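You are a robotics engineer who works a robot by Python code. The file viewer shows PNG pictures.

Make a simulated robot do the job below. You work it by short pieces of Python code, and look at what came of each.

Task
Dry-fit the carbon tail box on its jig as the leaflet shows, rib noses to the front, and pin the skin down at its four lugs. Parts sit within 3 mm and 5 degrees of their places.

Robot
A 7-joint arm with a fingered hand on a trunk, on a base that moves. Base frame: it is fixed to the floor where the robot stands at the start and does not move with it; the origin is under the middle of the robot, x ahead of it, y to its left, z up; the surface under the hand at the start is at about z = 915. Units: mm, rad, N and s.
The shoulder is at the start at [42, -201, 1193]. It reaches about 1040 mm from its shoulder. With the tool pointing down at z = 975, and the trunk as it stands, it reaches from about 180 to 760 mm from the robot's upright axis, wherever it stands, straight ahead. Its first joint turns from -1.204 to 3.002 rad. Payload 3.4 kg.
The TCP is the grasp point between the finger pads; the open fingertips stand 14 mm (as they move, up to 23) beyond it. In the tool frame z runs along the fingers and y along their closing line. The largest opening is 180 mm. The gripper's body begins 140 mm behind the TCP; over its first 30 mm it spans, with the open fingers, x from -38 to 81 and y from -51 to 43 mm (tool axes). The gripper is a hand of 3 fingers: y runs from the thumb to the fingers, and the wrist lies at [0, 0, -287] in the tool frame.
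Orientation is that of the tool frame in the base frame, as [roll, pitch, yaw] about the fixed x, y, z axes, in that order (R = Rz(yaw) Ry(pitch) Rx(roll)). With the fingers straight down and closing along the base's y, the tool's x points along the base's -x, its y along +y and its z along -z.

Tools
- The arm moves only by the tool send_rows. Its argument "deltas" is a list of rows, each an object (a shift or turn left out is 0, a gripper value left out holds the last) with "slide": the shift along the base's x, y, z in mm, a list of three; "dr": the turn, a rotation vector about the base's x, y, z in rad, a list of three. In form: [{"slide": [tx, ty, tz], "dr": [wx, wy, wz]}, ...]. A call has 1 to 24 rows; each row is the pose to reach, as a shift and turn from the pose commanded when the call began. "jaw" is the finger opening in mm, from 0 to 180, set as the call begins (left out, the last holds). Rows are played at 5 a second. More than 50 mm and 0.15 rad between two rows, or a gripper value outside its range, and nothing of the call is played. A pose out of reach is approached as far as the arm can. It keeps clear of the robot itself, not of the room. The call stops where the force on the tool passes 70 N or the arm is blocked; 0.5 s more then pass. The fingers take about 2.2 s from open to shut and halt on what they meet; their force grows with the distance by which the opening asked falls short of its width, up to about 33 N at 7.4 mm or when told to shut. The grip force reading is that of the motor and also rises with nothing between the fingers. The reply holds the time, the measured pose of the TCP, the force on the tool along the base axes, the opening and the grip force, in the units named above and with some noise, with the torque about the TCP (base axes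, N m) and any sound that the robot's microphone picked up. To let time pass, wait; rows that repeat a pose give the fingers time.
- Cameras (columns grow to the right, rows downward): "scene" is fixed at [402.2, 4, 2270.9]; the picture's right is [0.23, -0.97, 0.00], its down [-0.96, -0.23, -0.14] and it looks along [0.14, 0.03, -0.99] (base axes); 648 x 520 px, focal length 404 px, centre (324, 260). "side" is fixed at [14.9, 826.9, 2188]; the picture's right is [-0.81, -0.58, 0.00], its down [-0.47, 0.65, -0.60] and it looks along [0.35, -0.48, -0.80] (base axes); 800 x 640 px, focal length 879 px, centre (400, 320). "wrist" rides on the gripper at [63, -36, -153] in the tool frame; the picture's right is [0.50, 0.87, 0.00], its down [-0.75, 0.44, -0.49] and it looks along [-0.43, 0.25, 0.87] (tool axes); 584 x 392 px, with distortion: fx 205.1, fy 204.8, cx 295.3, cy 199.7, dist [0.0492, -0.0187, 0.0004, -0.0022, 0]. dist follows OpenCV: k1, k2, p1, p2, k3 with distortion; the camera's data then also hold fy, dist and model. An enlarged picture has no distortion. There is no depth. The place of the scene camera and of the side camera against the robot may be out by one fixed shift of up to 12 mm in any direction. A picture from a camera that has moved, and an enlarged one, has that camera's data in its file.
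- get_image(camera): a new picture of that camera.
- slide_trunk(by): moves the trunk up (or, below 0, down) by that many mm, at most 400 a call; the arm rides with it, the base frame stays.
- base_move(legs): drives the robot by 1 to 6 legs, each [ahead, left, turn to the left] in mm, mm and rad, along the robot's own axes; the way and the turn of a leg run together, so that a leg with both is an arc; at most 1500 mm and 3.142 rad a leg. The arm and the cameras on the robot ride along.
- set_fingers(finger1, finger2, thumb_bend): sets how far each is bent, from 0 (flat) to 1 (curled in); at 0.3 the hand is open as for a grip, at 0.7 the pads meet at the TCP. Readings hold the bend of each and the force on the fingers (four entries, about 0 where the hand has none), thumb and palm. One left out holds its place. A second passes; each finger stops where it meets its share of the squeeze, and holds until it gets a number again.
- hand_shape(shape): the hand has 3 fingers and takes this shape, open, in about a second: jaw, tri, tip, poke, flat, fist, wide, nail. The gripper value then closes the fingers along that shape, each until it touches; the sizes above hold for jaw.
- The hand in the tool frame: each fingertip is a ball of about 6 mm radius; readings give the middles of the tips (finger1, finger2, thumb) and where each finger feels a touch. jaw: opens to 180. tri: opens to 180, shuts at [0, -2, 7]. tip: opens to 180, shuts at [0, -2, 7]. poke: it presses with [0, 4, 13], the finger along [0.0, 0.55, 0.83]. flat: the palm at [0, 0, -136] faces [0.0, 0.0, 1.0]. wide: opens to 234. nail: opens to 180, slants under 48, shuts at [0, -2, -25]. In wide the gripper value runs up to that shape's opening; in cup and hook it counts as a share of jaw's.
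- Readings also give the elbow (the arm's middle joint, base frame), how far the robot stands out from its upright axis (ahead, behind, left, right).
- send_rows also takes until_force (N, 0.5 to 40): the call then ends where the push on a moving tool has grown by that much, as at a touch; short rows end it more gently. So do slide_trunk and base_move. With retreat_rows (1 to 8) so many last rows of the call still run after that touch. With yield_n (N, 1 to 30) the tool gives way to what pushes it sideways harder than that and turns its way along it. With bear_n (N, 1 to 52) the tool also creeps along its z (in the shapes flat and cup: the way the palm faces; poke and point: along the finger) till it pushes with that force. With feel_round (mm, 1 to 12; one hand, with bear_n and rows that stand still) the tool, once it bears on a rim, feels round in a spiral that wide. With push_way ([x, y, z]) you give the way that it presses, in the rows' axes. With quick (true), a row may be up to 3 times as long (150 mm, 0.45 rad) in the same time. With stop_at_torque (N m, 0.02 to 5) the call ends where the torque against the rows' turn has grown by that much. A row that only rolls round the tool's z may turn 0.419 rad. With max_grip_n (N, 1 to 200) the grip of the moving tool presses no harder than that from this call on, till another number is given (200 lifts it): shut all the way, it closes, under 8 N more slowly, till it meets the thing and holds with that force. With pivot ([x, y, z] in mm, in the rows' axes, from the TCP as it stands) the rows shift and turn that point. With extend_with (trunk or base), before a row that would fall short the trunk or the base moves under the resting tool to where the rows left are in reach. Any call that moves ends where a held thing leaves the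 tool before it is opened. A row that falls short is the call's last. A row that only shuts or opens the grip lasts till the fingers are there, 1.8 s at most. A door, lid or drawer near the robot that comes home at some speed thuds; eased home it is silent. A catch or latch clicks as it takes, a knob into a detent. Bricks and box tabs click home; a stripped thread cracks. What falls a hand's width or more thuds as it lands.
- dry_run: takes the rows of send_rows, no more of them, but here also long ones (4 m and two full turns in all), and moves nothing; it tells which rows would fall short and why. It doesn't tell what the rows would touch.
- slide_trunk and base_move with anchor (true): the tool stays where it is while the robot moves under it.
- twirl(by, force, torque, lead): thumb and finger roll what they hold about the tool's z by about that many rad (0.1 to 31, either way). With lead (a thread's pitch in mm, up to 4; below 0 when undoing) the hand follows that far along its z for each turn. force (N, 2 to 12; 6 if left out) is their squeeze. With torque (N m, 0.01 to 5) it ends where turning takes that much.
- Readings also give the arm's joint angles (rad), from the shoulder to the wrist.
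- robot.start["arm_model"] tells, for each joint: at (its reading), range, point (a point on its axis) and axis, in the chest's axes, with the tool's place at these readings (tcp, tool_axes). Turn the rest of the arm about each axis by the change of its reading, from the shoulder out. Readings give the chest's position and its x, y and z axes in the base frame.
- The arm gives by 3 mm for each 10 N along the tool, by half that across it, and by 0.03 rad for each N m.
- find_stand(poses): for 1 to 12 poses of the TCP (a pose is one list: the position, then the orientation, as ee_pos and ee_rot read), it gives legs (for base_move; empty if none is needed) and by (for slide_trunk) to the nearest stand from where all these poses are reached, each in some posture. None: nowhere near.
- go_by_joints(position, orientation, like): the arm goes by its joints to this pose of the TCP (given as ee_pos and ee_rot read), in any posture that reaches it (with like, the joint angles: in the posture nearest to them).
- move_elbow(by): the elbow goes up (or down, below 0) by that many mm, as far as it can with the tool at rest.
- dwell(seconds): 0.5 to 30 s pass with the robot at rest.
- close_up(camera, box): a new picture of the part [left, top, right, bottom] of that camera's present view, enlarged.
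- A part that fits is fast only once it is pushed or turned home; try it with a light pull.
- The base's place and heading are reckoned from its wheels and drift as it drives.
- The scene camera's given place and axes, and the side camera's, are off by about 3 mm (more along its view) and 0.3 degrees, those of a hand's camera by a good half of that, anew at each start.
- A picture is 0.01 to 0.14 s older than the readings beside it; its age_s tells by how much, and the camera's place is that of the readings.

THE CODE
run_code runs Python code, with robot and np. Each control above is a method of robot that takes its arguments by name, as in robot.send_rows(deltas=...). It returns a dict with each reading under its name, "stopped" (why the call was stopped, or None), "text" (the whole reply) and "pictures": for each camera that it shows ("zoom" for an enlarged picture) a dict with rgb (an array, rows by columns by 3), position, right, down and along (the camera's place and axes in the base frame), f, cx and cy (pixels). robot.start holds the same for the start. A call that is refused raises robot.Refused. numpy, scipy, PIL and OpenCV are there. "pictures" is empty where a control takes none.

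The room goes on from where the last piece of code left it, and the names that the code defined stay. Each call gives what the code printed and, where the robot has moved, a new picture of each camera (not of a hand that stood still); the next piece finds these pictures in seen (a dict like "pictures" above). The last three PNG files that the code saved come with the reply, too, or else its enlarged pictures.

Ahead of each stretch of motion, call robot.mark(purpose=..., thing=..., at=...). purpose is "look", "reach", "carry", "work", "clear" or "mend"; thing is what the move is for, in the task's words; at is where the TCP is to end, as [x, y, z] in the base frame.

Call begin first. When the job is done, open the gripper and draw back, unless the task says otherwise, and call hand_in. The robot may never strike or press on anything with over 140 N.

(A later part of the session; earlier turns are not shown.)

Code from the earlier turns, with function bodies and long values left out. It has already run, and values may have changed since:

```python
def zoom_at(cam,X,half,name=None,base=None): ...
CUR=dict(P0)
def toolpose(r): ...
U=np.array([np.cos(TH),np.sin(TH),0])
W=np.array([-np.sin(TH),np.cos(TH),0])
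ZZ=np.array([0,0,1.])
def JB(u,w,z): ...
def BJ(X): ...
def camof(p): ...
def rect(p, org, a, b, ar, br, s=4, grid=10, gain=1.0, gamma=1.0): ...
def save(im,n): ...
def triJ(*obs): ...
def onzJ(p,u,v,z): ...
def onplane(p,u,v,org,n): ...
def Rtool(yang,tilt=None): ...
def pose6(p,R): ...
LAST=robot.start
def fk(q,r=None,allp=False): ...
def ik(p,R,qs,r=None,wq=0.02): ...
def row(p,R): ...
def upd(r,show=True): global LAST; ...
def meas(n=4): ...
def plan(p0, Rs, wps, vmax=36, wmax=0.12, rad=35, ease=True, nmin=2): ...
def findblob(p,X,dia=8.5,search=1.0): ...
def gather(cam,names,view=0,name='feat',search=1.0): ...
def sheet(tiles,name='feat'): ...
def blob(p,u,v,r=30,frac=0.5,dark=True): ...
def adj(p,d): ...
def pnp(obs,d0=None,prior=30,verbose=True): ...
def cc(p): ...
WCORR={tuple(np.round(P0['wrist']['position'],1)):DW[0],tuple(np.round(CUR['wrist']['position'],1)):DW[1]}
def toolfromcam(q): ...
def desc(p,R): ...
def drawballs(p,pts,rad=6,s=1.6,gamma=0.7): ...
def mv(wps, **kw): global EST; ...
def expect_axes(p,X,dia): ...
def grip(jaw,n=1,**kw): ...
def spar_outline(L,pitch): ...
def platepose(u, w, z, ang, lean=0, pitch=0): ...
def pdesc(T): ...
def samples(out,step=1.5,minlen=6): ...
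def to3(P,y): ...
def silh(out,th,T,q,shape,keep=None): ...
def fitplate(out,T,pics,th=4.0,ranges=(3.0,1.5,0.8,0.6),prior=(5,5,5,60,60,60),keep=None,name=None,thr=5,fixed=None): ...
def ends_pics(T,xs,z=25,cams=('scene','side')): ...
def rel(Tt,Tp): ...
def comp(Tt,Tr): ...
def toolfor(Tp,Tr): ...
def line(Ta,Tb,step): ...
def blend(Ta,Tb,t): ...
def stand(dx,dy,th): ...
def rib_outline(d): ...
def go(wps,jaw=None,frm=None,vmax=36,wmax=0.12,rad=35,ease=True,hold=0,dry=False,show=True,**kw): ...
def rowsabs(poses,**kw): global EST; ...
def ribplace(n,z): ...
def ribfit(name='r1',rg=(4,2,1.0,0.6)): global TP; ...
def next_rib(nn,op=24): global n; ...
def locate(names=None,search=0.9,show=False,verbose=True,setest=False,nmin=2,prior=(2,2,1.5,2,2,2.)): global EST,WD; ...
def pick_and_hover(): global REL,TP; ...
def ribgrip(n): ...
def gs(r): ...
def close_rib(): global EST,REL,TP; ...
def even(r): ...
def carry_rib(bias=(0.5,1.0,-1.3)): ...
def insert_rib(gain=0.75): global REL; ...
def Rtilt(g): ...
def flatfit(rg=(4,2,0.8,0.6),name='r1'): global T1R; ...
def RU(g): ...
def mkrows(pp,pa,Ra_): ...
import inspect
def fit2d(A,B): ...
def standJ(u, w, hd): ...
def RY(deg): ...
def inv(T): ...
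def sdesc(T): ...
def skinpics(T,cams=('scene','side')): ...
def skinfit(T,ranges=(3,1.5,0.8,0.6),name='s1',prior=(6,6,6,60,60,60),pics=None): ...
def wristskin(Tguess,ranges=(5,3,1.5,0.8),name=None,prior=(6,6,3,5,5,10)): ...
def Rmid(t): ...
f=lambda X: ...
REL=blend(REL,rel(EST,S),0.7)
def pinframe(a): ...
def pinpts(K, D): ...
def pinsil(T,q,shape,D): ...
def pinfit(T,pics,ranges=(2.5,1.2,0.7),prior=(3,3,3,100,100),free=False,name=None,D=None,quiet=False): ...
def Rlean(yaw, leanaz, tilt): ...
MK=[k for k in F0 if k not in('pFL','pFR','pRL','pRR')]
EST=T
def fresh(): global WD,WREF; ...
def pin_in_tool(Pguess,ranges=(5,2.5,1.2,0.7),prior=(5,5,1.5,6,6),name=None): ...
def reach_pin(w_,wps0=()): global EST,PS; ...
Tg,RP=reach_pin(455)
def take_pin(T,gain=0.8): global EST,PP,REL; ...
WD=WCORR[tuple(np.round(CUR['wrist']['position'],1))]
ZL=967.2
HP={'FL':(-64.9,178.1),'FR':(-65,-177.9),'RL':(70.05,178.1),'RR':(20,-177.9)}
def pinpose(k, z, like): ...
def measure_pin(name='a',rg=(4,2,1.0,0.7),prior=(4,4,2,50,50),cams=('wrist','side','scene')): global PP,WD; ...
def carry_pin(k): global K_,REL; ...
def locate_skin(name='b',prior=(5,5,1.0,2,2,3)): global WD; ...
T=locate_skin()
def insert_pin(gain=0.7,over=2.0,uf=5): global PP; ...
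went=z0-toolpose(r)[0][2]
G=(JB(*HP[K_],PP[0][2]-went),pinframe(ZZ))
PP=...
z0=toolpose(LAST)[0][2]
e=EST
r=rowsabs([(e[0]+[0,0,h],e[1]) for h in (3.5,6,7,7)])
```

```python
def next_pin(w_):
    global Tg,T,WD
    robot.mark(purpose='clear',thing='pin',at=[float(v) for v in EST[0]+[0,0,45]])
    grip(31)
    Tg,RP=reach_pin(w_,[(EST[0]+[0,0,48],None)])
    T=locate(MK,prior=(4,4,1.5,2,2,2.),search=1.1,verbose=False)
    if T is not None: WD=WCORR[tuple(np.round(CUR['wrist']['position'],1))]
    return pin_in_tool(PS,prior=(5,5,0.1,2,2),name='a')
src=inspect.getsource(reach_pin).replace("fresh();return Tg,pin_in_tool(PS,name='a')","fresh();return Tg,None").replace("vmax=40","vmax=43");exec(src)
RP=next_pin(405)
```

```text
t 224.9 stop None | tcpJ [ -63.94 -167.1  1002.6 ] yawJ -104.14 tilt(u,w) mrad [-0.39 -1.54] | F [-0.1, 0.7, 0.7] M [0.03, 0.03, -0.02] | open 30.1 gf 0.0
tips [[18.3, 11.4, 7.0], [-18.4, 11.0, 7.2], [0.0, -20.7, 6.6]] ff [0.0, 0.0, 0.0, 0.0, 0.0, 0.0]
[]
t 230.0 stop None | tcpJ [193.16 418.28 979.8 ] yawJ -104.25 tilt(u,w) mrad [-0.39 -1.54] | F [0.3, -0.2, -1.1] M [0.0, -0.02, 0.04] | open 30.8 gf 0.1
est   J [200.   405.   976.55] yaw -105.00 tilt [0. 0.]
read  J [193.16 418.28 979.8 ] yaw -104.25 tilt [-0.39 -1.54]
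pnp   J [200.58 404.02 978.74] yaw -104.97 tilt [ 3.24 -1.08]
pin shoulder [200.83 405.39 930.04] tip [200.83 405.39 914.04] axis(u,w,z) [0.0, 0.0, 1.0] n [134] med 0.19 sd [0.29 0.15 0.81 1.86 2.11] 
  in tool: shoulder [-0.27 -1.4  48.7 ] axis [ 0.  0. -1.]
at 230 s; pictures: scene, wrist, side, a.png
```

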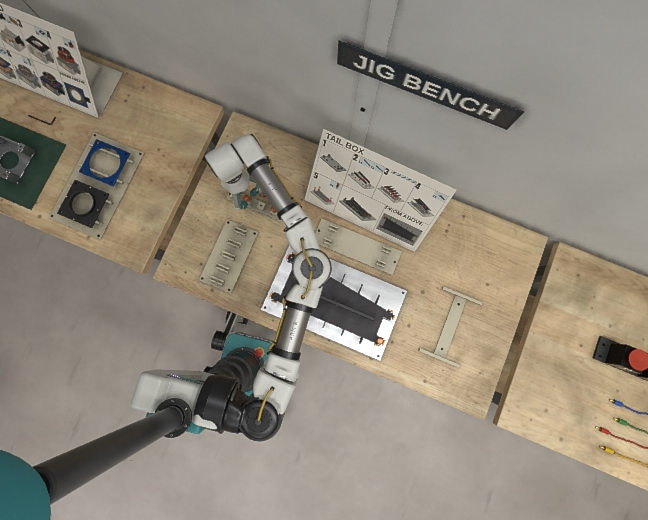

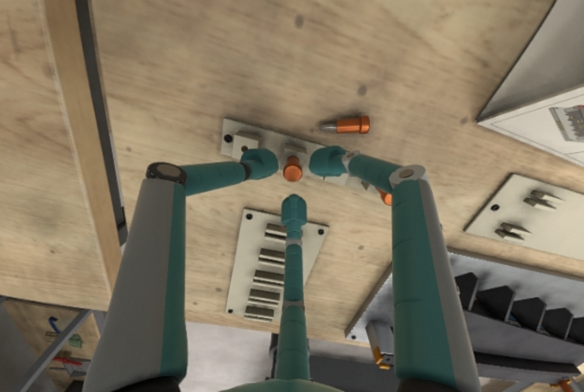

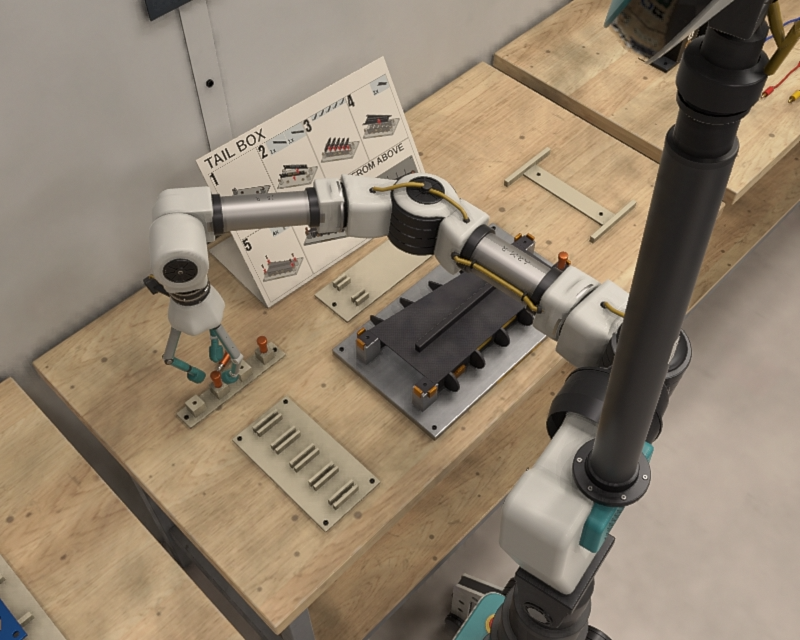

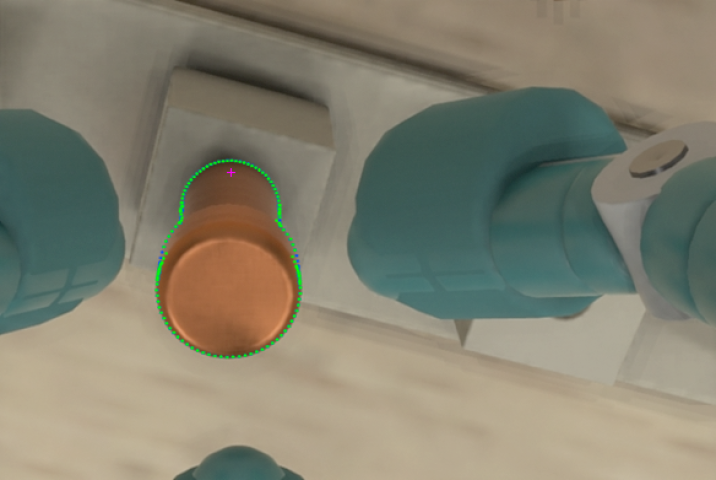

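```python
src=inspect.getsource(take_pin).replace("max_grip_n=8","max_grip_n=13").replace("[4]<5","[4]<9");exec(src)
def measure_pin(name='a'):
    global PP
    fresh();T=locate_skin(name=None)
    G=comp(T,REL);X=G[0]+G[1][:,2]*12
    PP=pinfit(G,[zoom_at(c,X,{'wrist':48,'side':66}[c]) for c in ('wrist','side')],ranges=(3,2,1,0.7),prior=(3,3,1.5,50,50),name=name)
    print('in tool',rel(T,PP)[0],rel(T,PP)[1][:,2].round(3));return T
def even3(r):
    t=np.array(r['fingertips']);f=r['finger forces'];return min(f[0],f[1],f[4])>6 and np.all(np.abs(np.hypot(t[:,0],t[:,1])-12.5)<2.6)
ok=take_pin(T,0.55)
if ok and even3(LAST): T=carry_pin('RR')
```

```text
t 231.5 stop None | tcpJ [194.21 418.04 962.6 ] yawJ -104.14 tilt(u,w) mrad [-0.39 -1.54] | F [0.1, -0.2, -0.8] M [0.0, -0.02, -0.01] | open 30.8 gf 0.1
t 233.2 open 14.8 gf 9.6 tips [[11.7, 6.2, 6.8], [-10.4, 6.8, 7.1], [-0.7, -12.2, 6.3]] ff [7.8, 8.4, 0.1, 0.0, 8.4, 0.0] touch [[7.1, 4.2, 6.4], [-8.7, 4.6, 7.0], [-0.4, -7.6, 7.1]] F [0.7, 0.8, -0.4]
t 233.8 open 14.7 gf 9.1 tips [[9.3, 5.9, 6.9], [-10.4, 6.8, 7.1], [-0.7, -12.2, 6.3]] ff [7.7, 8.6, 0.0, 0.0, 8.5, 0.0] touch [[7.2, 3.9, 6.9], [-8.1, 4.5, 7.6], [-0.5, -8.3, 7.2]] F [-0.1, 0.0, 0.6]
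pin shoulder [200.55 405.02 927.09] tip [201.13 405.22 911.1 ] axis(u,w,z) [-0.037, -0.013, 0.999] n [47, 67] med 1.07 sd [ 0.2   0.17  0.28  9.23 12.41] 
rel [ 0.53 -0.16 33.46] [-0.03  0.02 -1.  ]
23
t 238.9 stop None | tcpJ [  22.71 -166.93 1021.6 ] yawJ -104.14 tilt(u,w) mrad [-0.88 -3.48] | F [-0.1, -0.4, 0.3] M [0.01, -0.01, -0.01] | open 13.4 gf 9.3
t 238.9 open 13.4 gf 9.3 tips [[9.3, 5.9, 6.9], [-11.1, 5.8, 6.7], [0.0, -11.6, 7.5]] ff [7.6, 7.9, 0.0, 0.0, 8.5, 0.0] touch [[6.5, 2.9, 7.3], [-8.5, 5.0, 8.1], [0.1, -7.9, 7.3]] F [-0.1, -0.4, 0.3]
n [30, 59, 30, 60, 48, 0] med 0.97 sd [ 0.46  1.22  0.11  4.57  3.33 11.22]
skin J [  2.54   1.05 969.42] ang 0.71 deg | holes FL [-64.7, 178.2, 969.6] FR [-60.2, -177.7, 966.3] RL [70.3, 179.9, 972.7] RR [24.8, -176.7, 968.2]
d [ -3.71 -13.49  -5.47  -6.41  24.86 -27.74] tool J [  18.7  -178.59 1017.4 ] yaw -105.74 tilt [-21.26 -10.3 ] | est J [  19.9  -178.29 1021.66] yaw -105.00 tilt [-0. -0.]
pin shoulder [  19.14 -178.29  987.4 ] tip [  18.75 -178.31  971.41] axis(u,w,z) [0.025, 0.001, 1.0] n [46, 51] med 0.48 sd [ 0.22  0.18  0.31  9.04 10.79] 
in tool [ 0.88 -0.88 29.98] [ 0.01  0.01 -1.  ]
at 239 s; pictures: scene, wrist, side, a.png
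```

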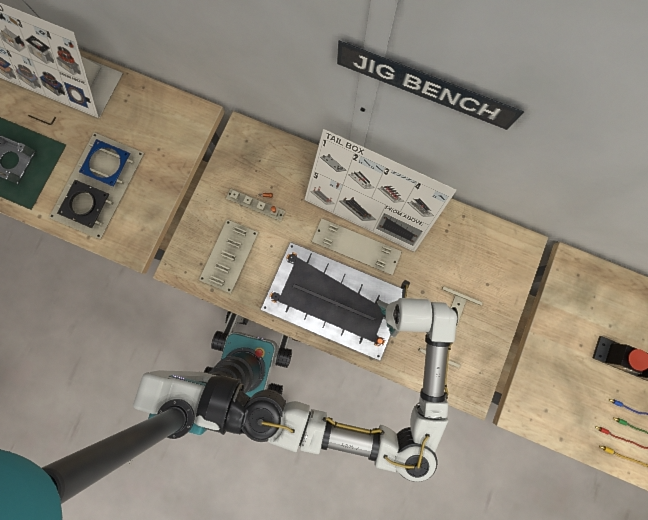

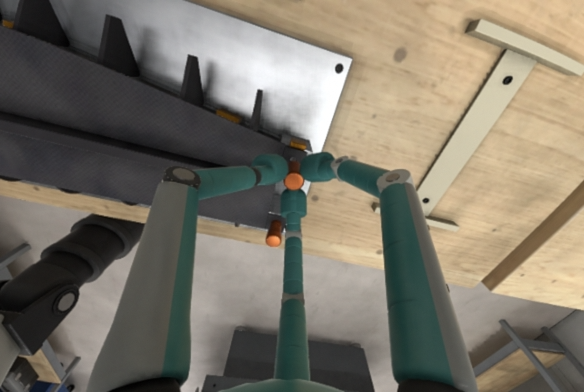

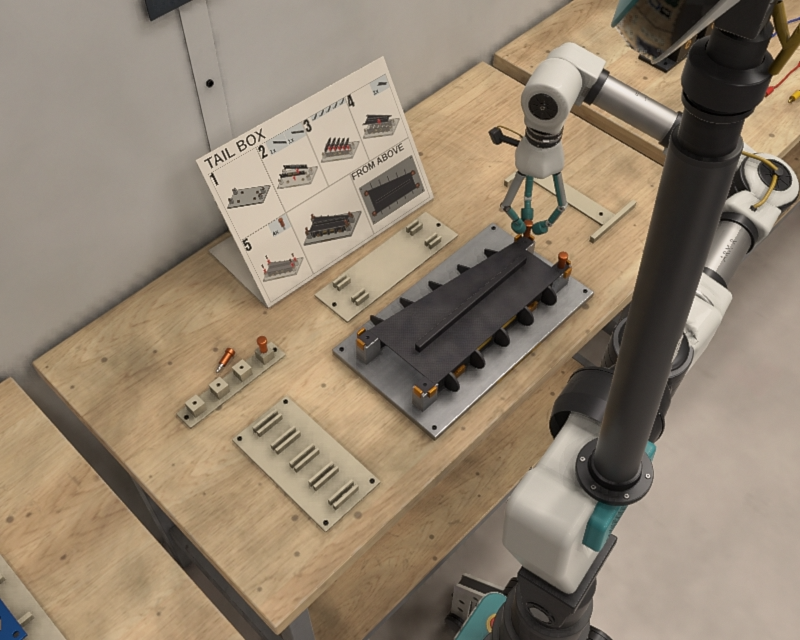

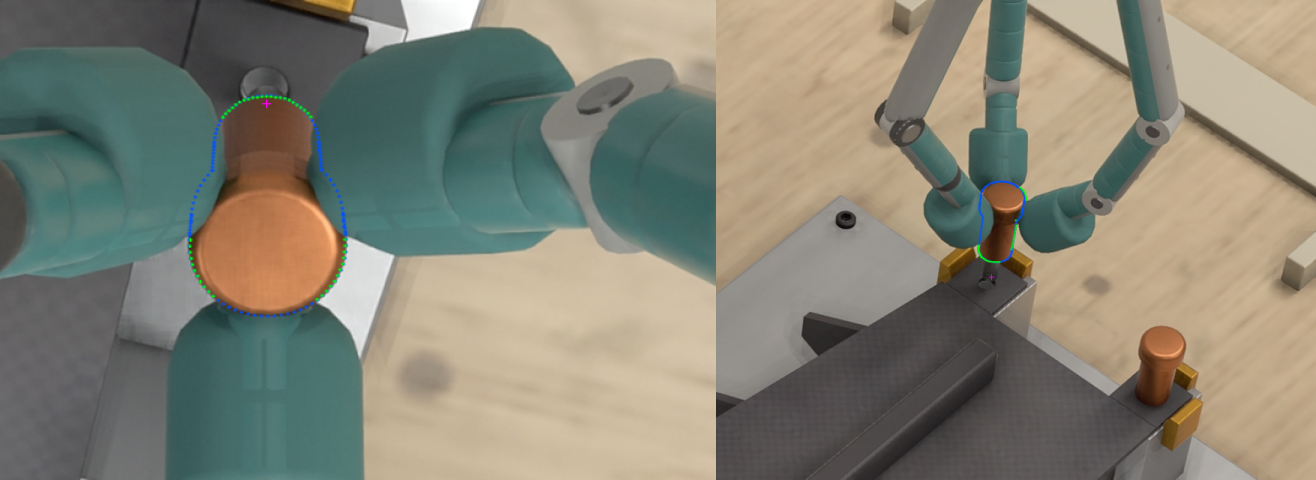

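```python
key=tuple(np.round(CUR['wrist']['position'],1));WCORR.pop(key,None)
WD=np.array([-6.7,-13.3,-0.1,-1.6,-0.4,-14.])
def measure2(name='a',search=1.0,cams=('wrist','side')):
    global PP,WD
    T=locate(MK,prior=(4,4,1.5,2,2,2.),search=search,show=True)
    if T is None: return None
    WD=WCORR[tuple(np.round(CUR['wrist']['position'],1))]
    G=comp(T,REL);X=G[0]+G[1][:,2]*12
    PP=pinfit(G,[zoom_at(c,X,{'wrist':48,'side':66,'scene':54}[c]) for c in cams],ranges=(3,2,1,0.7),prior=(3,3,1.5,50,50),name=name)
    print('in tool',rel(T,PP)[0],rel(T,PP)[1][:,2].round(3));return T
T=measure2()
Pq=pinfit((JB(-65,-177.9,967.3),pinframe(ZZ)),[zoom_at('scene',JB(-65,-178,980),54),zoom_at('side',JB(-65,-178,980),66)],name='b')
```

```text
d [ -7.   -13.21   0.12  -1.56   0.22 -14.11] sd [0.57 0.55 0.62 1.86 1.78 1.18] 
  res {'jsRR': (0.0, -0.4), 'stA': (-0.5, 0.0), 'stB': (0.4, 0.3)}
est   J [  19.9  -178.29 1021.66] yaw -105.00 tilt [-0. -0.]
read  J [  22.71 -166.93 1021.6 ] yaw -104.14 tilt [-0.88 -3.48]
pnp   J [  19.28 -178.48 1021.18] yaw -104.97 tilt [ 2.44 -1.94]
pin shoulder [  19.26 -178.14  987.62] tip [  19.43 -177.97  971.63] axis(u,w,z) [-0.01, -0.011, 1.0] n [46, 51] med 0.43 sd [ 0.26  0.19  0.27 10.06 13.27] 
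in tool [-0.2  -0.38 33.56] [-0.    0.01 -1.  ]
pin shoulder [ -65.29 -177.6   969.05] tip [ -65.29 -177.72  953.05] axis(u,w,z) [-0.0, 0.007, 1.0] n [102, 149] med 0.41 sd [0.18 0.24 0.38 9.47 8.81]
at 239 s; pictures: feat.png, a.png, b.png
```

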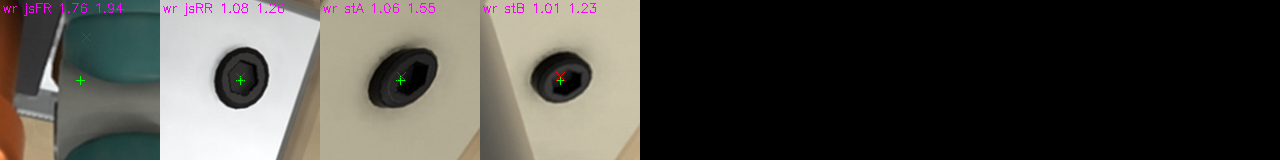

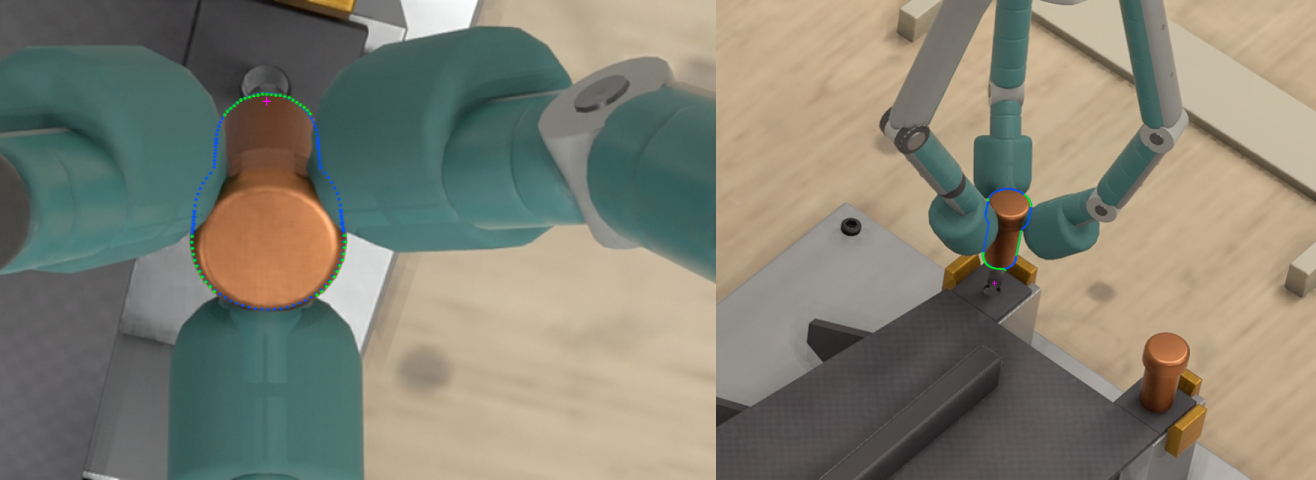

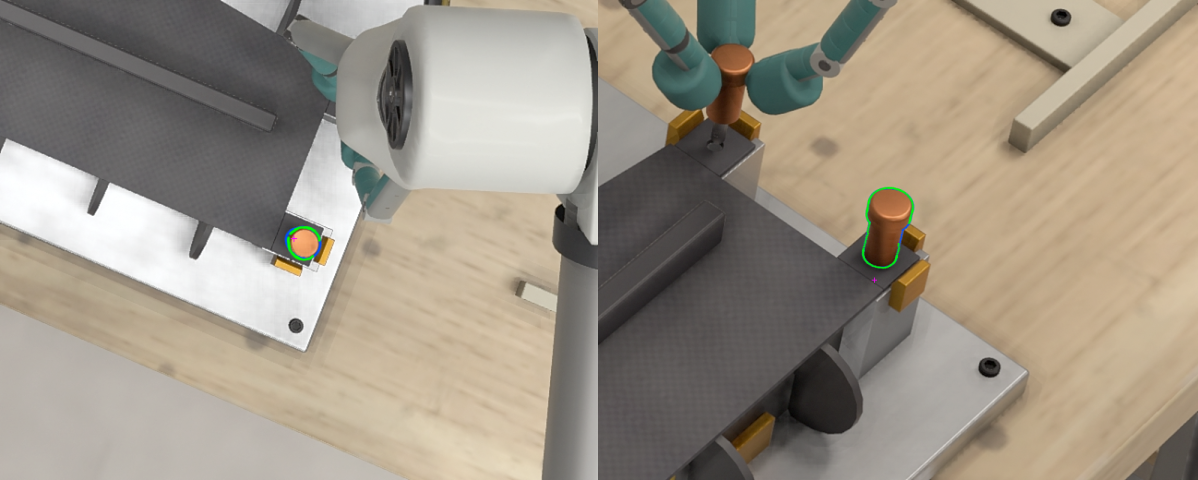

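```python
ZL=967.5
def seat_pin(gain=0.7):
    global PP
    a=PP[1][:,2];tip=PP[0]-16*a;err=JB(*HP[K_],0)-(tip+4*a);err[2]=0
    zs=PP[0][2];dz=zs-974.5;print('err',(err@U).round(2),(err@W).round(2),'dz',dz.round(1))
    e=EST;n_=int(np.ceil((dz-3)/3.8));z0=toolpose(LAST)[0][2]
    rows=[(e[0]+gain*err*0.7-[0,0,1.2],e[1]),(e[0]+gain*err-[0,0,3],e[1])]+[(e[0]+gain*err-[0,0,3+(dz-3)*(i+1)/n_],e[1]) for i in range(n_)]
    r=rowsabs(rows,until_force=4)
    if r['stopped'] and zs-(z0-toolpose(r)[0][2])>977: gs(r);print('not in the hole');return False
    robot.mark(purpose='work',thing='pin',at=[float(v) for v in EST[0]-[0,0,7]])
    e=EST;r=rowsabs([(e[0]-[0,0,h],e[1]) for h in (2.5,5,7.5,10,12,13.5,14.5)],until_force=20,jaw=0,max_grip_n=15);gs(r)
    went=z0-toolpose(r)[0][2];print('went',went,'-> shoulder',zs-went)
    G=(JB(*HP[K_],zs-went),pinframe(ZZ));fresh()
    PP=pinfit(G,[zoom_at(c,G[0]+[0,0,12],{'wrist':48,'side':66}[c]) for c in ('wrist','side')],ranges=(3,2,1,0.7),prior=(1,1,3,30,30),name='a')
    return True
seat_pin()
```

```text
err 0.61 0.11 dz 13.1
t 240.7 stop stopped in row 5: the force on the tool changed by as much as was asked; the commanded pose now lies on the row's line, as far along as the tool got | tcpJ [  21.88 -167.47 1012.5 ] yawJ -104.14 tilt(u,w) mrad [-0.39 -1.54] | F [0.3, 1.4, -3.0] M [0.02, -0.02, 0.01] | open 13.3 gf 12.8
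t 240.7 open 13.3 gf 12.8 tips [[9.3, 5.9, 6.9], [-11.1, 5.8, 6.7], [0.0, -11.6, 7.5]] ff [10.1, 10.4, 0.0, 0.0, 11.0, 0.0] touch [[7.1, 4.9, 7.5], [-8.3, 4.6, 6.8], [0.4, -8.4, 6.9]] F [0.3, 1.4, -3.0]
not in the hole
at 241 s; pictures: scene, wrist, side
```

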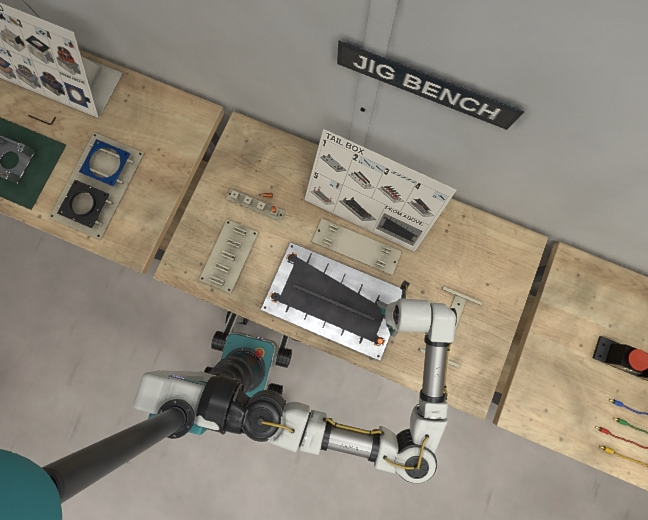

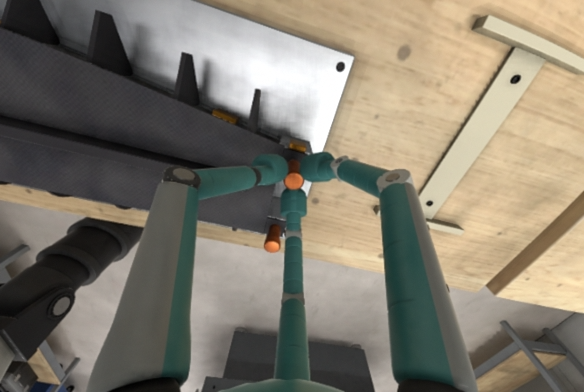

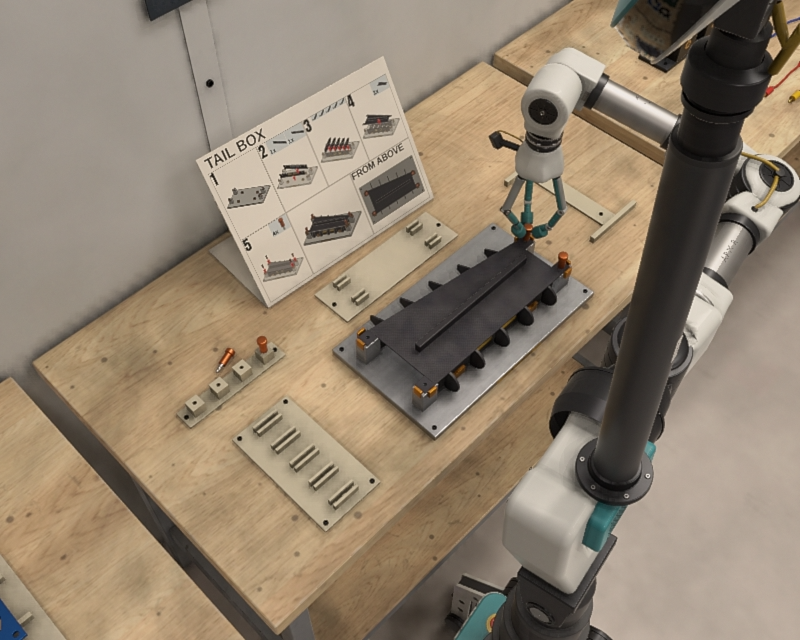

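```python
def press_pin(zs):
    global PP
    z0=toolpose(LAST)[0][2];D=zs-ZL+7.5
    robot.mark(purpose='work',thing='pin',at=[float(v) for v in EST[0]-[0,0,zs-ZL]])
    e=EST;n_=int(np.ceil((D-3)/2.8));hs=[(D-3)*(i+1)/n_ for i in range(n_)]+[D-1.2,D]
    r=rowsabs([(e[0]-[0,0,h],e[1]) for h in hs],until_force=24,jaw=0,max_grip_n=15);gs(r)
    went=z0-toolpose(r)[0][2];print('went',went,'-> shoulder',zs-went)
    G=(JB(*HP[K_],zs-went),pinframe(ZZ));fresh()
    PP=pinfit(G,[zoom_at(c,G[0]+[0,0,12],{'wrist':48,'side':66}[c]) for c in ('wrist','side')],ranges=(3,2,1,0.7),prior=(1,1,3,30,30),name='a')
    return r
r=press_pin(978.5)
```

```text
t 242.6 stop None | tcpJ [  21.23 -166.56 1000.7 ] yawJ -104.25 tilt(u,w) mrad [ 8.15 -0.43] | F [1.1, 0.3, 11.8] M [-0.03, -0.01, 0.02] | open 15.8 gf 14.9
['heard: snap']
t 242.6 open 15.8 gf 14.9 tips [[11.5, 6.2, 6.8], [-10.1, 5.6, 6.5], [0.2, -12.5, 6.2]] ff [16.4, 15.2, 0.0, 0.0, 16.0, 0.0] touch [[8.7, 4.2, 6.7], [-6.8, 3.9, 6.9], [0.3, -8.1, 6.2]] F [1.1, 0.3, 11.8]
went 11.799999999999955 -> shoulder 966.7
pin shoulder [  19.45 -177.47  968.36] tip [  19.76 -177.06  952.36] axis(u,w,z) [-0.02, -0.026, 0.999] n [41, 51] med 0.55 sd [ 0.25  0.19  0.38 12.22 18.3 ]
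at 243 s; pictures: scene, wrist, side, a.png
```

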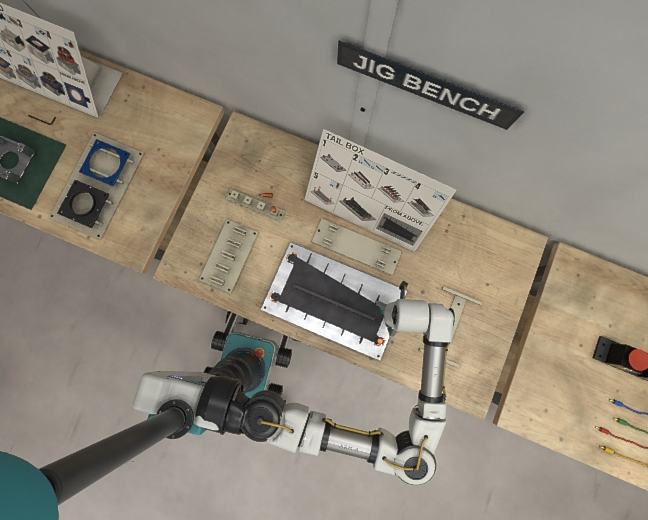

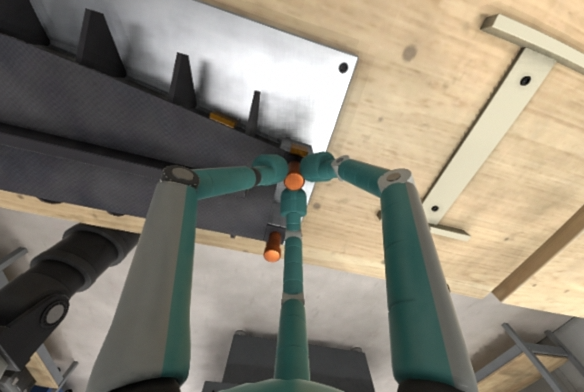

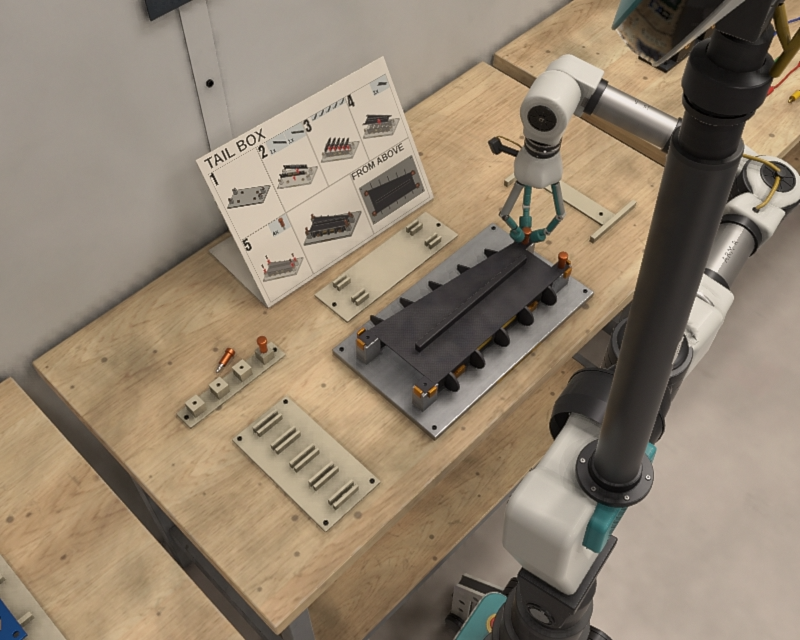

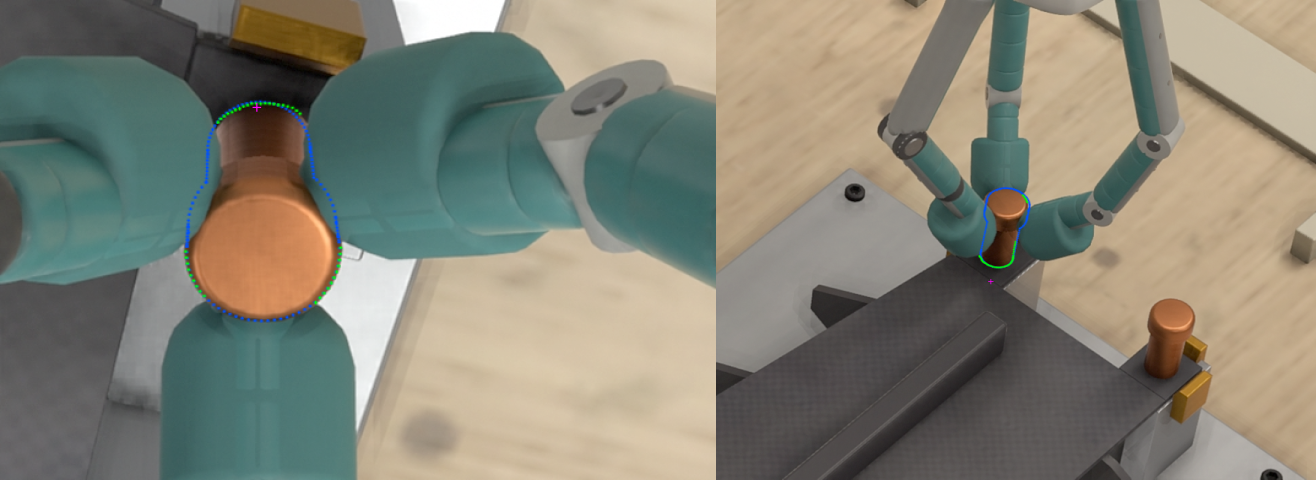

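```python
def pull_test(h=7.0):
    z0=toolpose(LAST)[0][2];e=EST
    r=rowsabs([(e[0]+[0,0,x],e[1]) for x in (h*0.5,h*0.87,h,h)]);rose=toolpose(r)[0][2]-z0;print('pull',r['contact_force'][2],'rose',rose);return r['contact_force'][2]<-1.5 and rose<2.5
if pull_test(): RP=next_pin(305)
```

```text
t 243.9 stop None | tcpJ [  21.46 -166.73 1002.4 ] yawJ -104.19 tilt(u,w) mrad [ 2.76 -1.31] | F [1.5, -0.8, -1.6] M [-0.04, -0.04, 0.02] | open 14.9 gf 15.1
pull -1.6 rose 1.6999999999999318
t 245.2 stop None | tcpJ [  20.92 -166.51 1002.7 ] yawJ -104.08 tilt(u,w) mrad [ 2.77 -1.3 ] | F [0.5, -0.3, -0.3] M [-0.01, 0.0, 0.01] | open 32.6 gf 0.2
tips [[19.9, 10.7, 7.3], [-17.8, 10.6, 7.7], [0.1, -22.3, 6.9]] ff [0.0, 0.0, 0.0, 0.1, 0.0, 0.1]
[]
t 249.1 stop None | tcpJ [194.98 319.35 977.7 ] yawJ -104.08 tilt(u,w) mrad [ 2.52 -2.27] | F [-0.4, -0.9, 0.1] M [-0.02, -0.03, 0.01] | open 32.6 gf 0.0
est   J [200.   305.   976.55] yaw -105.00 tilt [0. 0.]
read  J [194.98 319.35 977.7 ] yaw -104.08 tilt [ 2.52 -2.27]
pnp   J [200.83 304.48 977.82] yaw -104.96 tilt [ 2.18 -2.14]
pin shoulder [200.13 305.08 926.97] tip [200.39 305.14 910.97] axis(u,w,z) [-0.017, -0.004, 1.0] n [133] med 0.61 sd [0.12 0.1  0.13 6.86 6.67] 
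  in tool: shoulder [-0.96 -0.47 50.85] axis [-0.01  0.01 -1.  ]
at 249 s; pictures: scene, wrist, side, a.png
```

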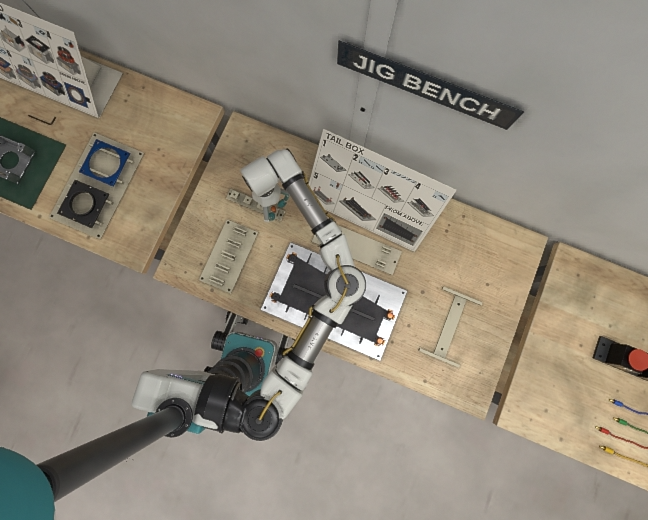

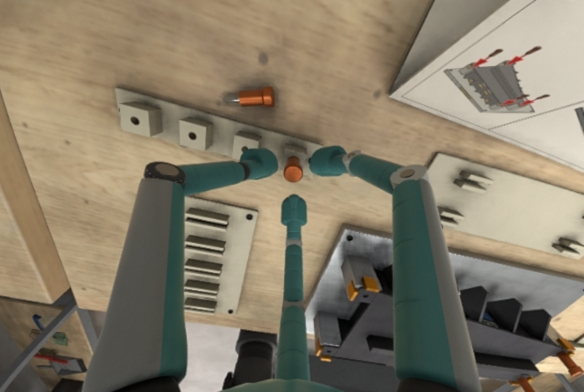

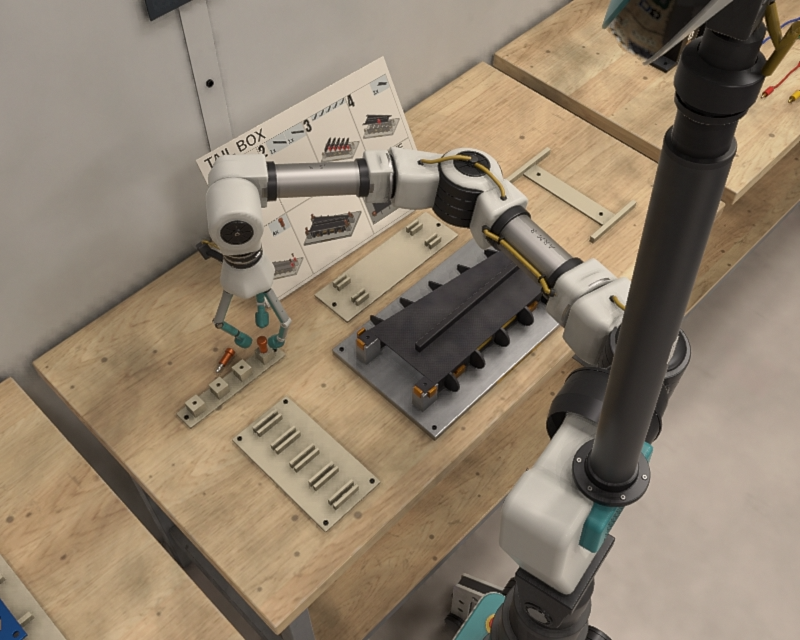

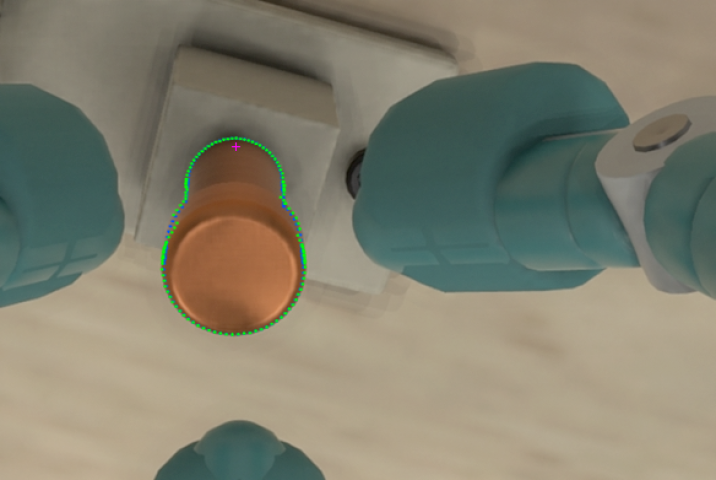

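```python
def measure_pin(name='a'):
    fresh();return measure2(name)
ok=take_pin(T,0.55)
if ok and even3(LAST): T=carry_pin('RL')
```

```text
t 250.5 stop None | tcpJ [196.15 318.32 960.7 ] yawJ -104.08 tilt(u,w) mrad [ 2.77 -1.3 ] | F [0.4, -0.8, 0.6] M [0.02, -0.01, -0.03] | open 32.6 gf 0.0
t 251.8 open 17.8 gf 13.0 tips [[10.2, 5.9, 6.0], [-11.0, 6.0, 6.0], [0.1, -12.8, 6.8]] ff [9.2, 9.3, 0.1, 0.1, 9.6, 0.1] touch [[6.7, 3.9, 7.1], [-8.1, 3.8, 7.3], [0.3, -9.5, 6.6]] F [-0.8, 0.5, 0.0]
pin shoulder [200.31 305.75 928.19] tip [200.08 305.72 912.19] axis(u,w,z) [0.015, 0.001, 1.0] n [46, 69] med 0.41 sd [0.15 0.11 0.2  6.85 8.29] 
rel [ 0.11 -0.8  32.36] [ 0.01 -0.01 -1.  ]
12
t 254.7 stop None | tcpJ [  68.11  189.07 1021.9 ] yawJ -104.19 tilt(u,w) mrad [-3.3  -0.81] | F [-0.7, 0.0, -0.3] M [0.03, 0.0, -0.02] | open 17.7 gf 13.1
t 254.7 open 17.7 gf 13.1 tips [[10.2, 5.9, 6.0], [-10.0, 6.2, 6.1], [0.1, -12.8, 6.8]] ff [11.2, 10.7, 0.1, 0.0, 12.1, 0.1] touch [[7.5, 3.8, 6.8], [-7.2, 3.7, 6.6], [-0.2, -10.2, 6.3]] F [-0.7, 0.0, -0.3]
d [ -0.91 -15.65   1.4   -2.65   1.13 -13.36] sd [0.39 0.3  0.21 0.64 1.31 0.45] 
  res {'jsFL': (0.1, 0.5), 'jsRL': (-0.6, -0.5), 'jsRR': (0.2, -0.1), 'rrFL': (0.2, -0.2), 'rrRL': (0.0, 0.1), 'rrRR': (-0.2, -0.2), 'srL': (0.1, 0.5)}
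est   J [  69.95  177.71 1020.86] yaw -105.00 tilt [0. 0.]
read  J [  68.11  189.07 1021.9 ] yaw -104.19 tilt [-3.3  -0.81]
pnp   J [  70.6   176.87 1020.65] yaw -105.05 tilt [-1.7  -2.11]
pin shoulder [ 70.33 178.48 988.11] tip [ 70.26 178.72 972.11] axis(u,w,z) [0.005, -0.015, 1.0] n [43, 46] med 0.50 sd [ 0.2   0.15  0.27  9.52 11.44] 
in tool [-0.64 -1.56 32.54] [ 0.01  0.01 -1.  ]
at 255 s; pictures: scene, wrist, side, feat.png, a.png
```

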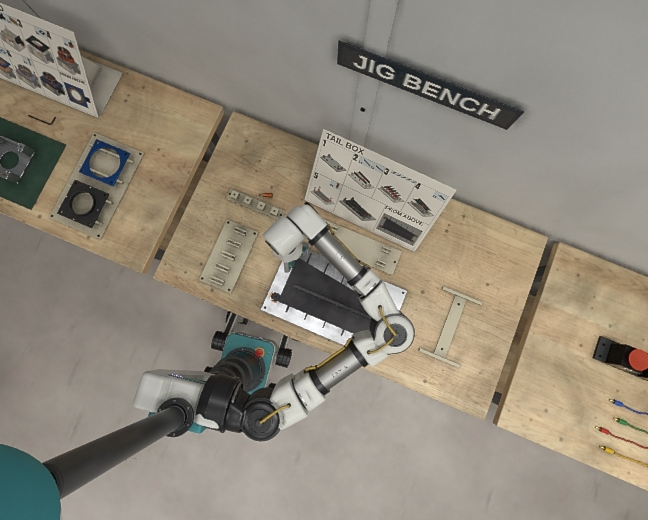

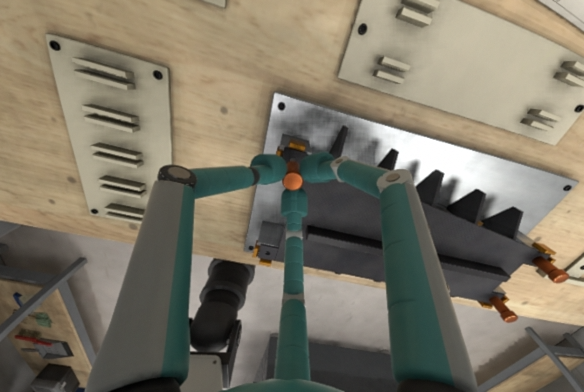

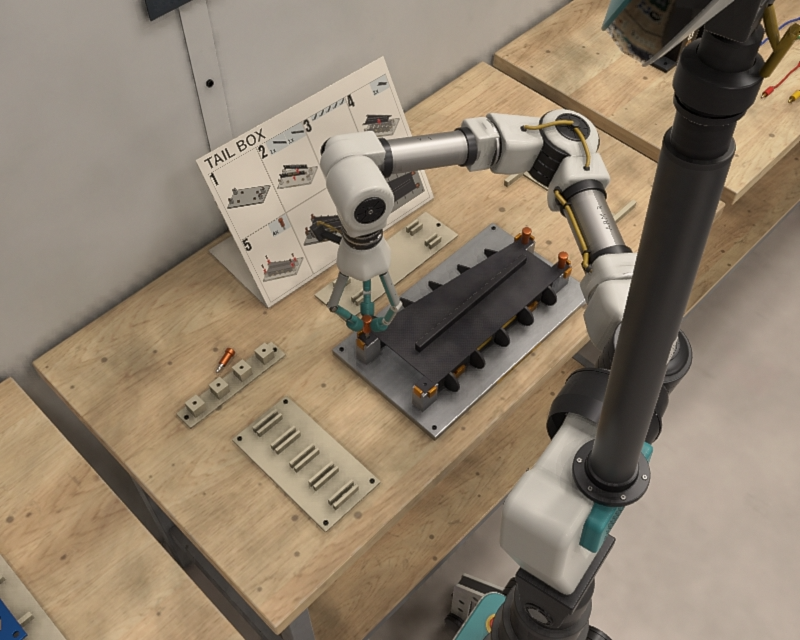

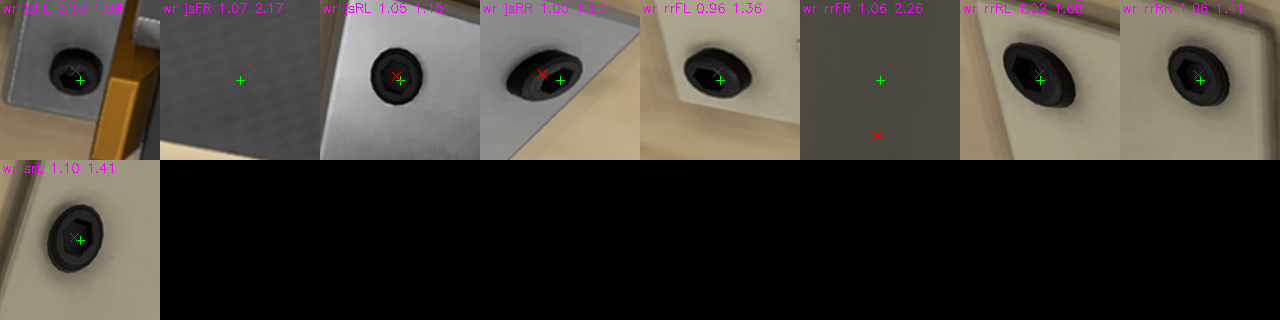

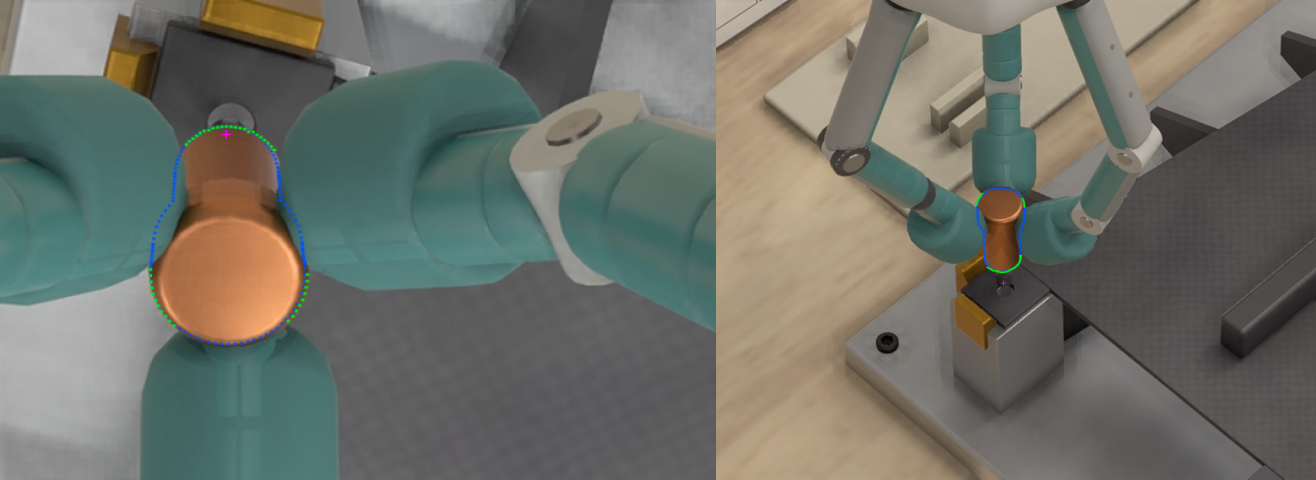

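```python
a=PP[1][:,2];err=JB(*HP[K_],0)-(PP[0]-12*a);err[2]=0;zs=PP[0][2];D=zs-ZL+7.0
e=EST;z0=toolpose(LAST)[0][2]
robot.mark(purpose='work',thing='pin',at=[float(v) for v in EST[0]-[0,0,zs-ZL]])
hs=[1.2,3,6,9.5,13,16.5,19.5,22.3,24.7,D-1.2,D]
r=rowsabs([(e[0]+0.75*err*(0.7 if i==0 else 1)-[0,0,h],e[1]) for i,h in enumerate(hs)],until_force=22,jaw=0,max_grip_n=15);gs(r)
went=z0-toolpose(r)[0][2];print('went',went,'-> shoulder',zs-went)
if 'snap' in r['text']: print(pull_test(7.5))
fresh();G=(JB(*HP[K_],968),pinframe(ZZ))
PP=pinfit(G,[zoom_at(c,G[0]+[0,0,12],{'wrist':48,'side':66}[c]) for c in ('wrist','side')],ranges=(3,2,1,0.7),prior=(1,1,3,30,30),name='a')
for k in ('FR','RR'):
    G=(JB(*HP[k],967.5),pinframe(ZZ));pinfit(G,[zoom_at('scene',G[0],54),zoom_at('side',G[0],66)],name='b')
```

```text
t 257.1 stop None | tcpJ [ 66.82 188.97 999.6 ] yawJ -104.19 tilt(u,w) mrad [-0.82  0.82] | F [0.7, -2.1, 10.9] M [-0.03, -0.05, 0.03] | open 18.4 gf 15.0
['heard: snap']
t 257.1 open 18.4 gf 15.0 tips [[10.2, 5.9, 6.0], [-10.0, 6.2, 6.1], [0.1, -12.8, 6.8]] ff [15.6, 14.5, 0.0, 0.1, 15.7, 0.0] touch [[7.0, 4.3, 6.8], [-6.9, 4.3, 6.8], [-0.6, -10.0, 5.7]] F [0.7, -2.1, 10.9]
went 22.299999999999955 -> shoulder 965.8075327433114
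t 258.0 stop None | tcpJ [  67.08  189.21 1001.9 ] yawJ -104.19 tilt(u,w) mrad [-3.54 -1.78] | F [0.6, -1.8, -1.1] M [-0.03, 0.01, 0.0] | open 18.5 gf 15.1
pull -1.1 rose 2.2999999999999545
False
pin shoulder [ 69.83 177.88 967.19] tip [ 69.55 177.7  951.19] axis(u,w,z) [0.018, 0.011, 1.0] n [22, 54] med 0.48 sd [ 0.25  0.21  0.43 12.86 15.72] 
pin shoulder [ -64.82 -178.28  968.15] tip [ -64.81 -178.35  952.15] axis(u,w,z) [-0.001, 0.004, 1.0] n [0, 148] med 0.40 sd [1.69 1.99 2.86 9.98 9.6 ] 
pin shoulder [  19.87 -177.96  967.63] tip [  19.93 -177.81  951.63] axis(u,w,z) [-0.003, -0.009, 1.0] n [0, 149] med 0.41 sd [ 1.49  1.53  2.25 10.09 10.24]
at 258 s; pictures: scene, wrist, side, a.png, b.png
```

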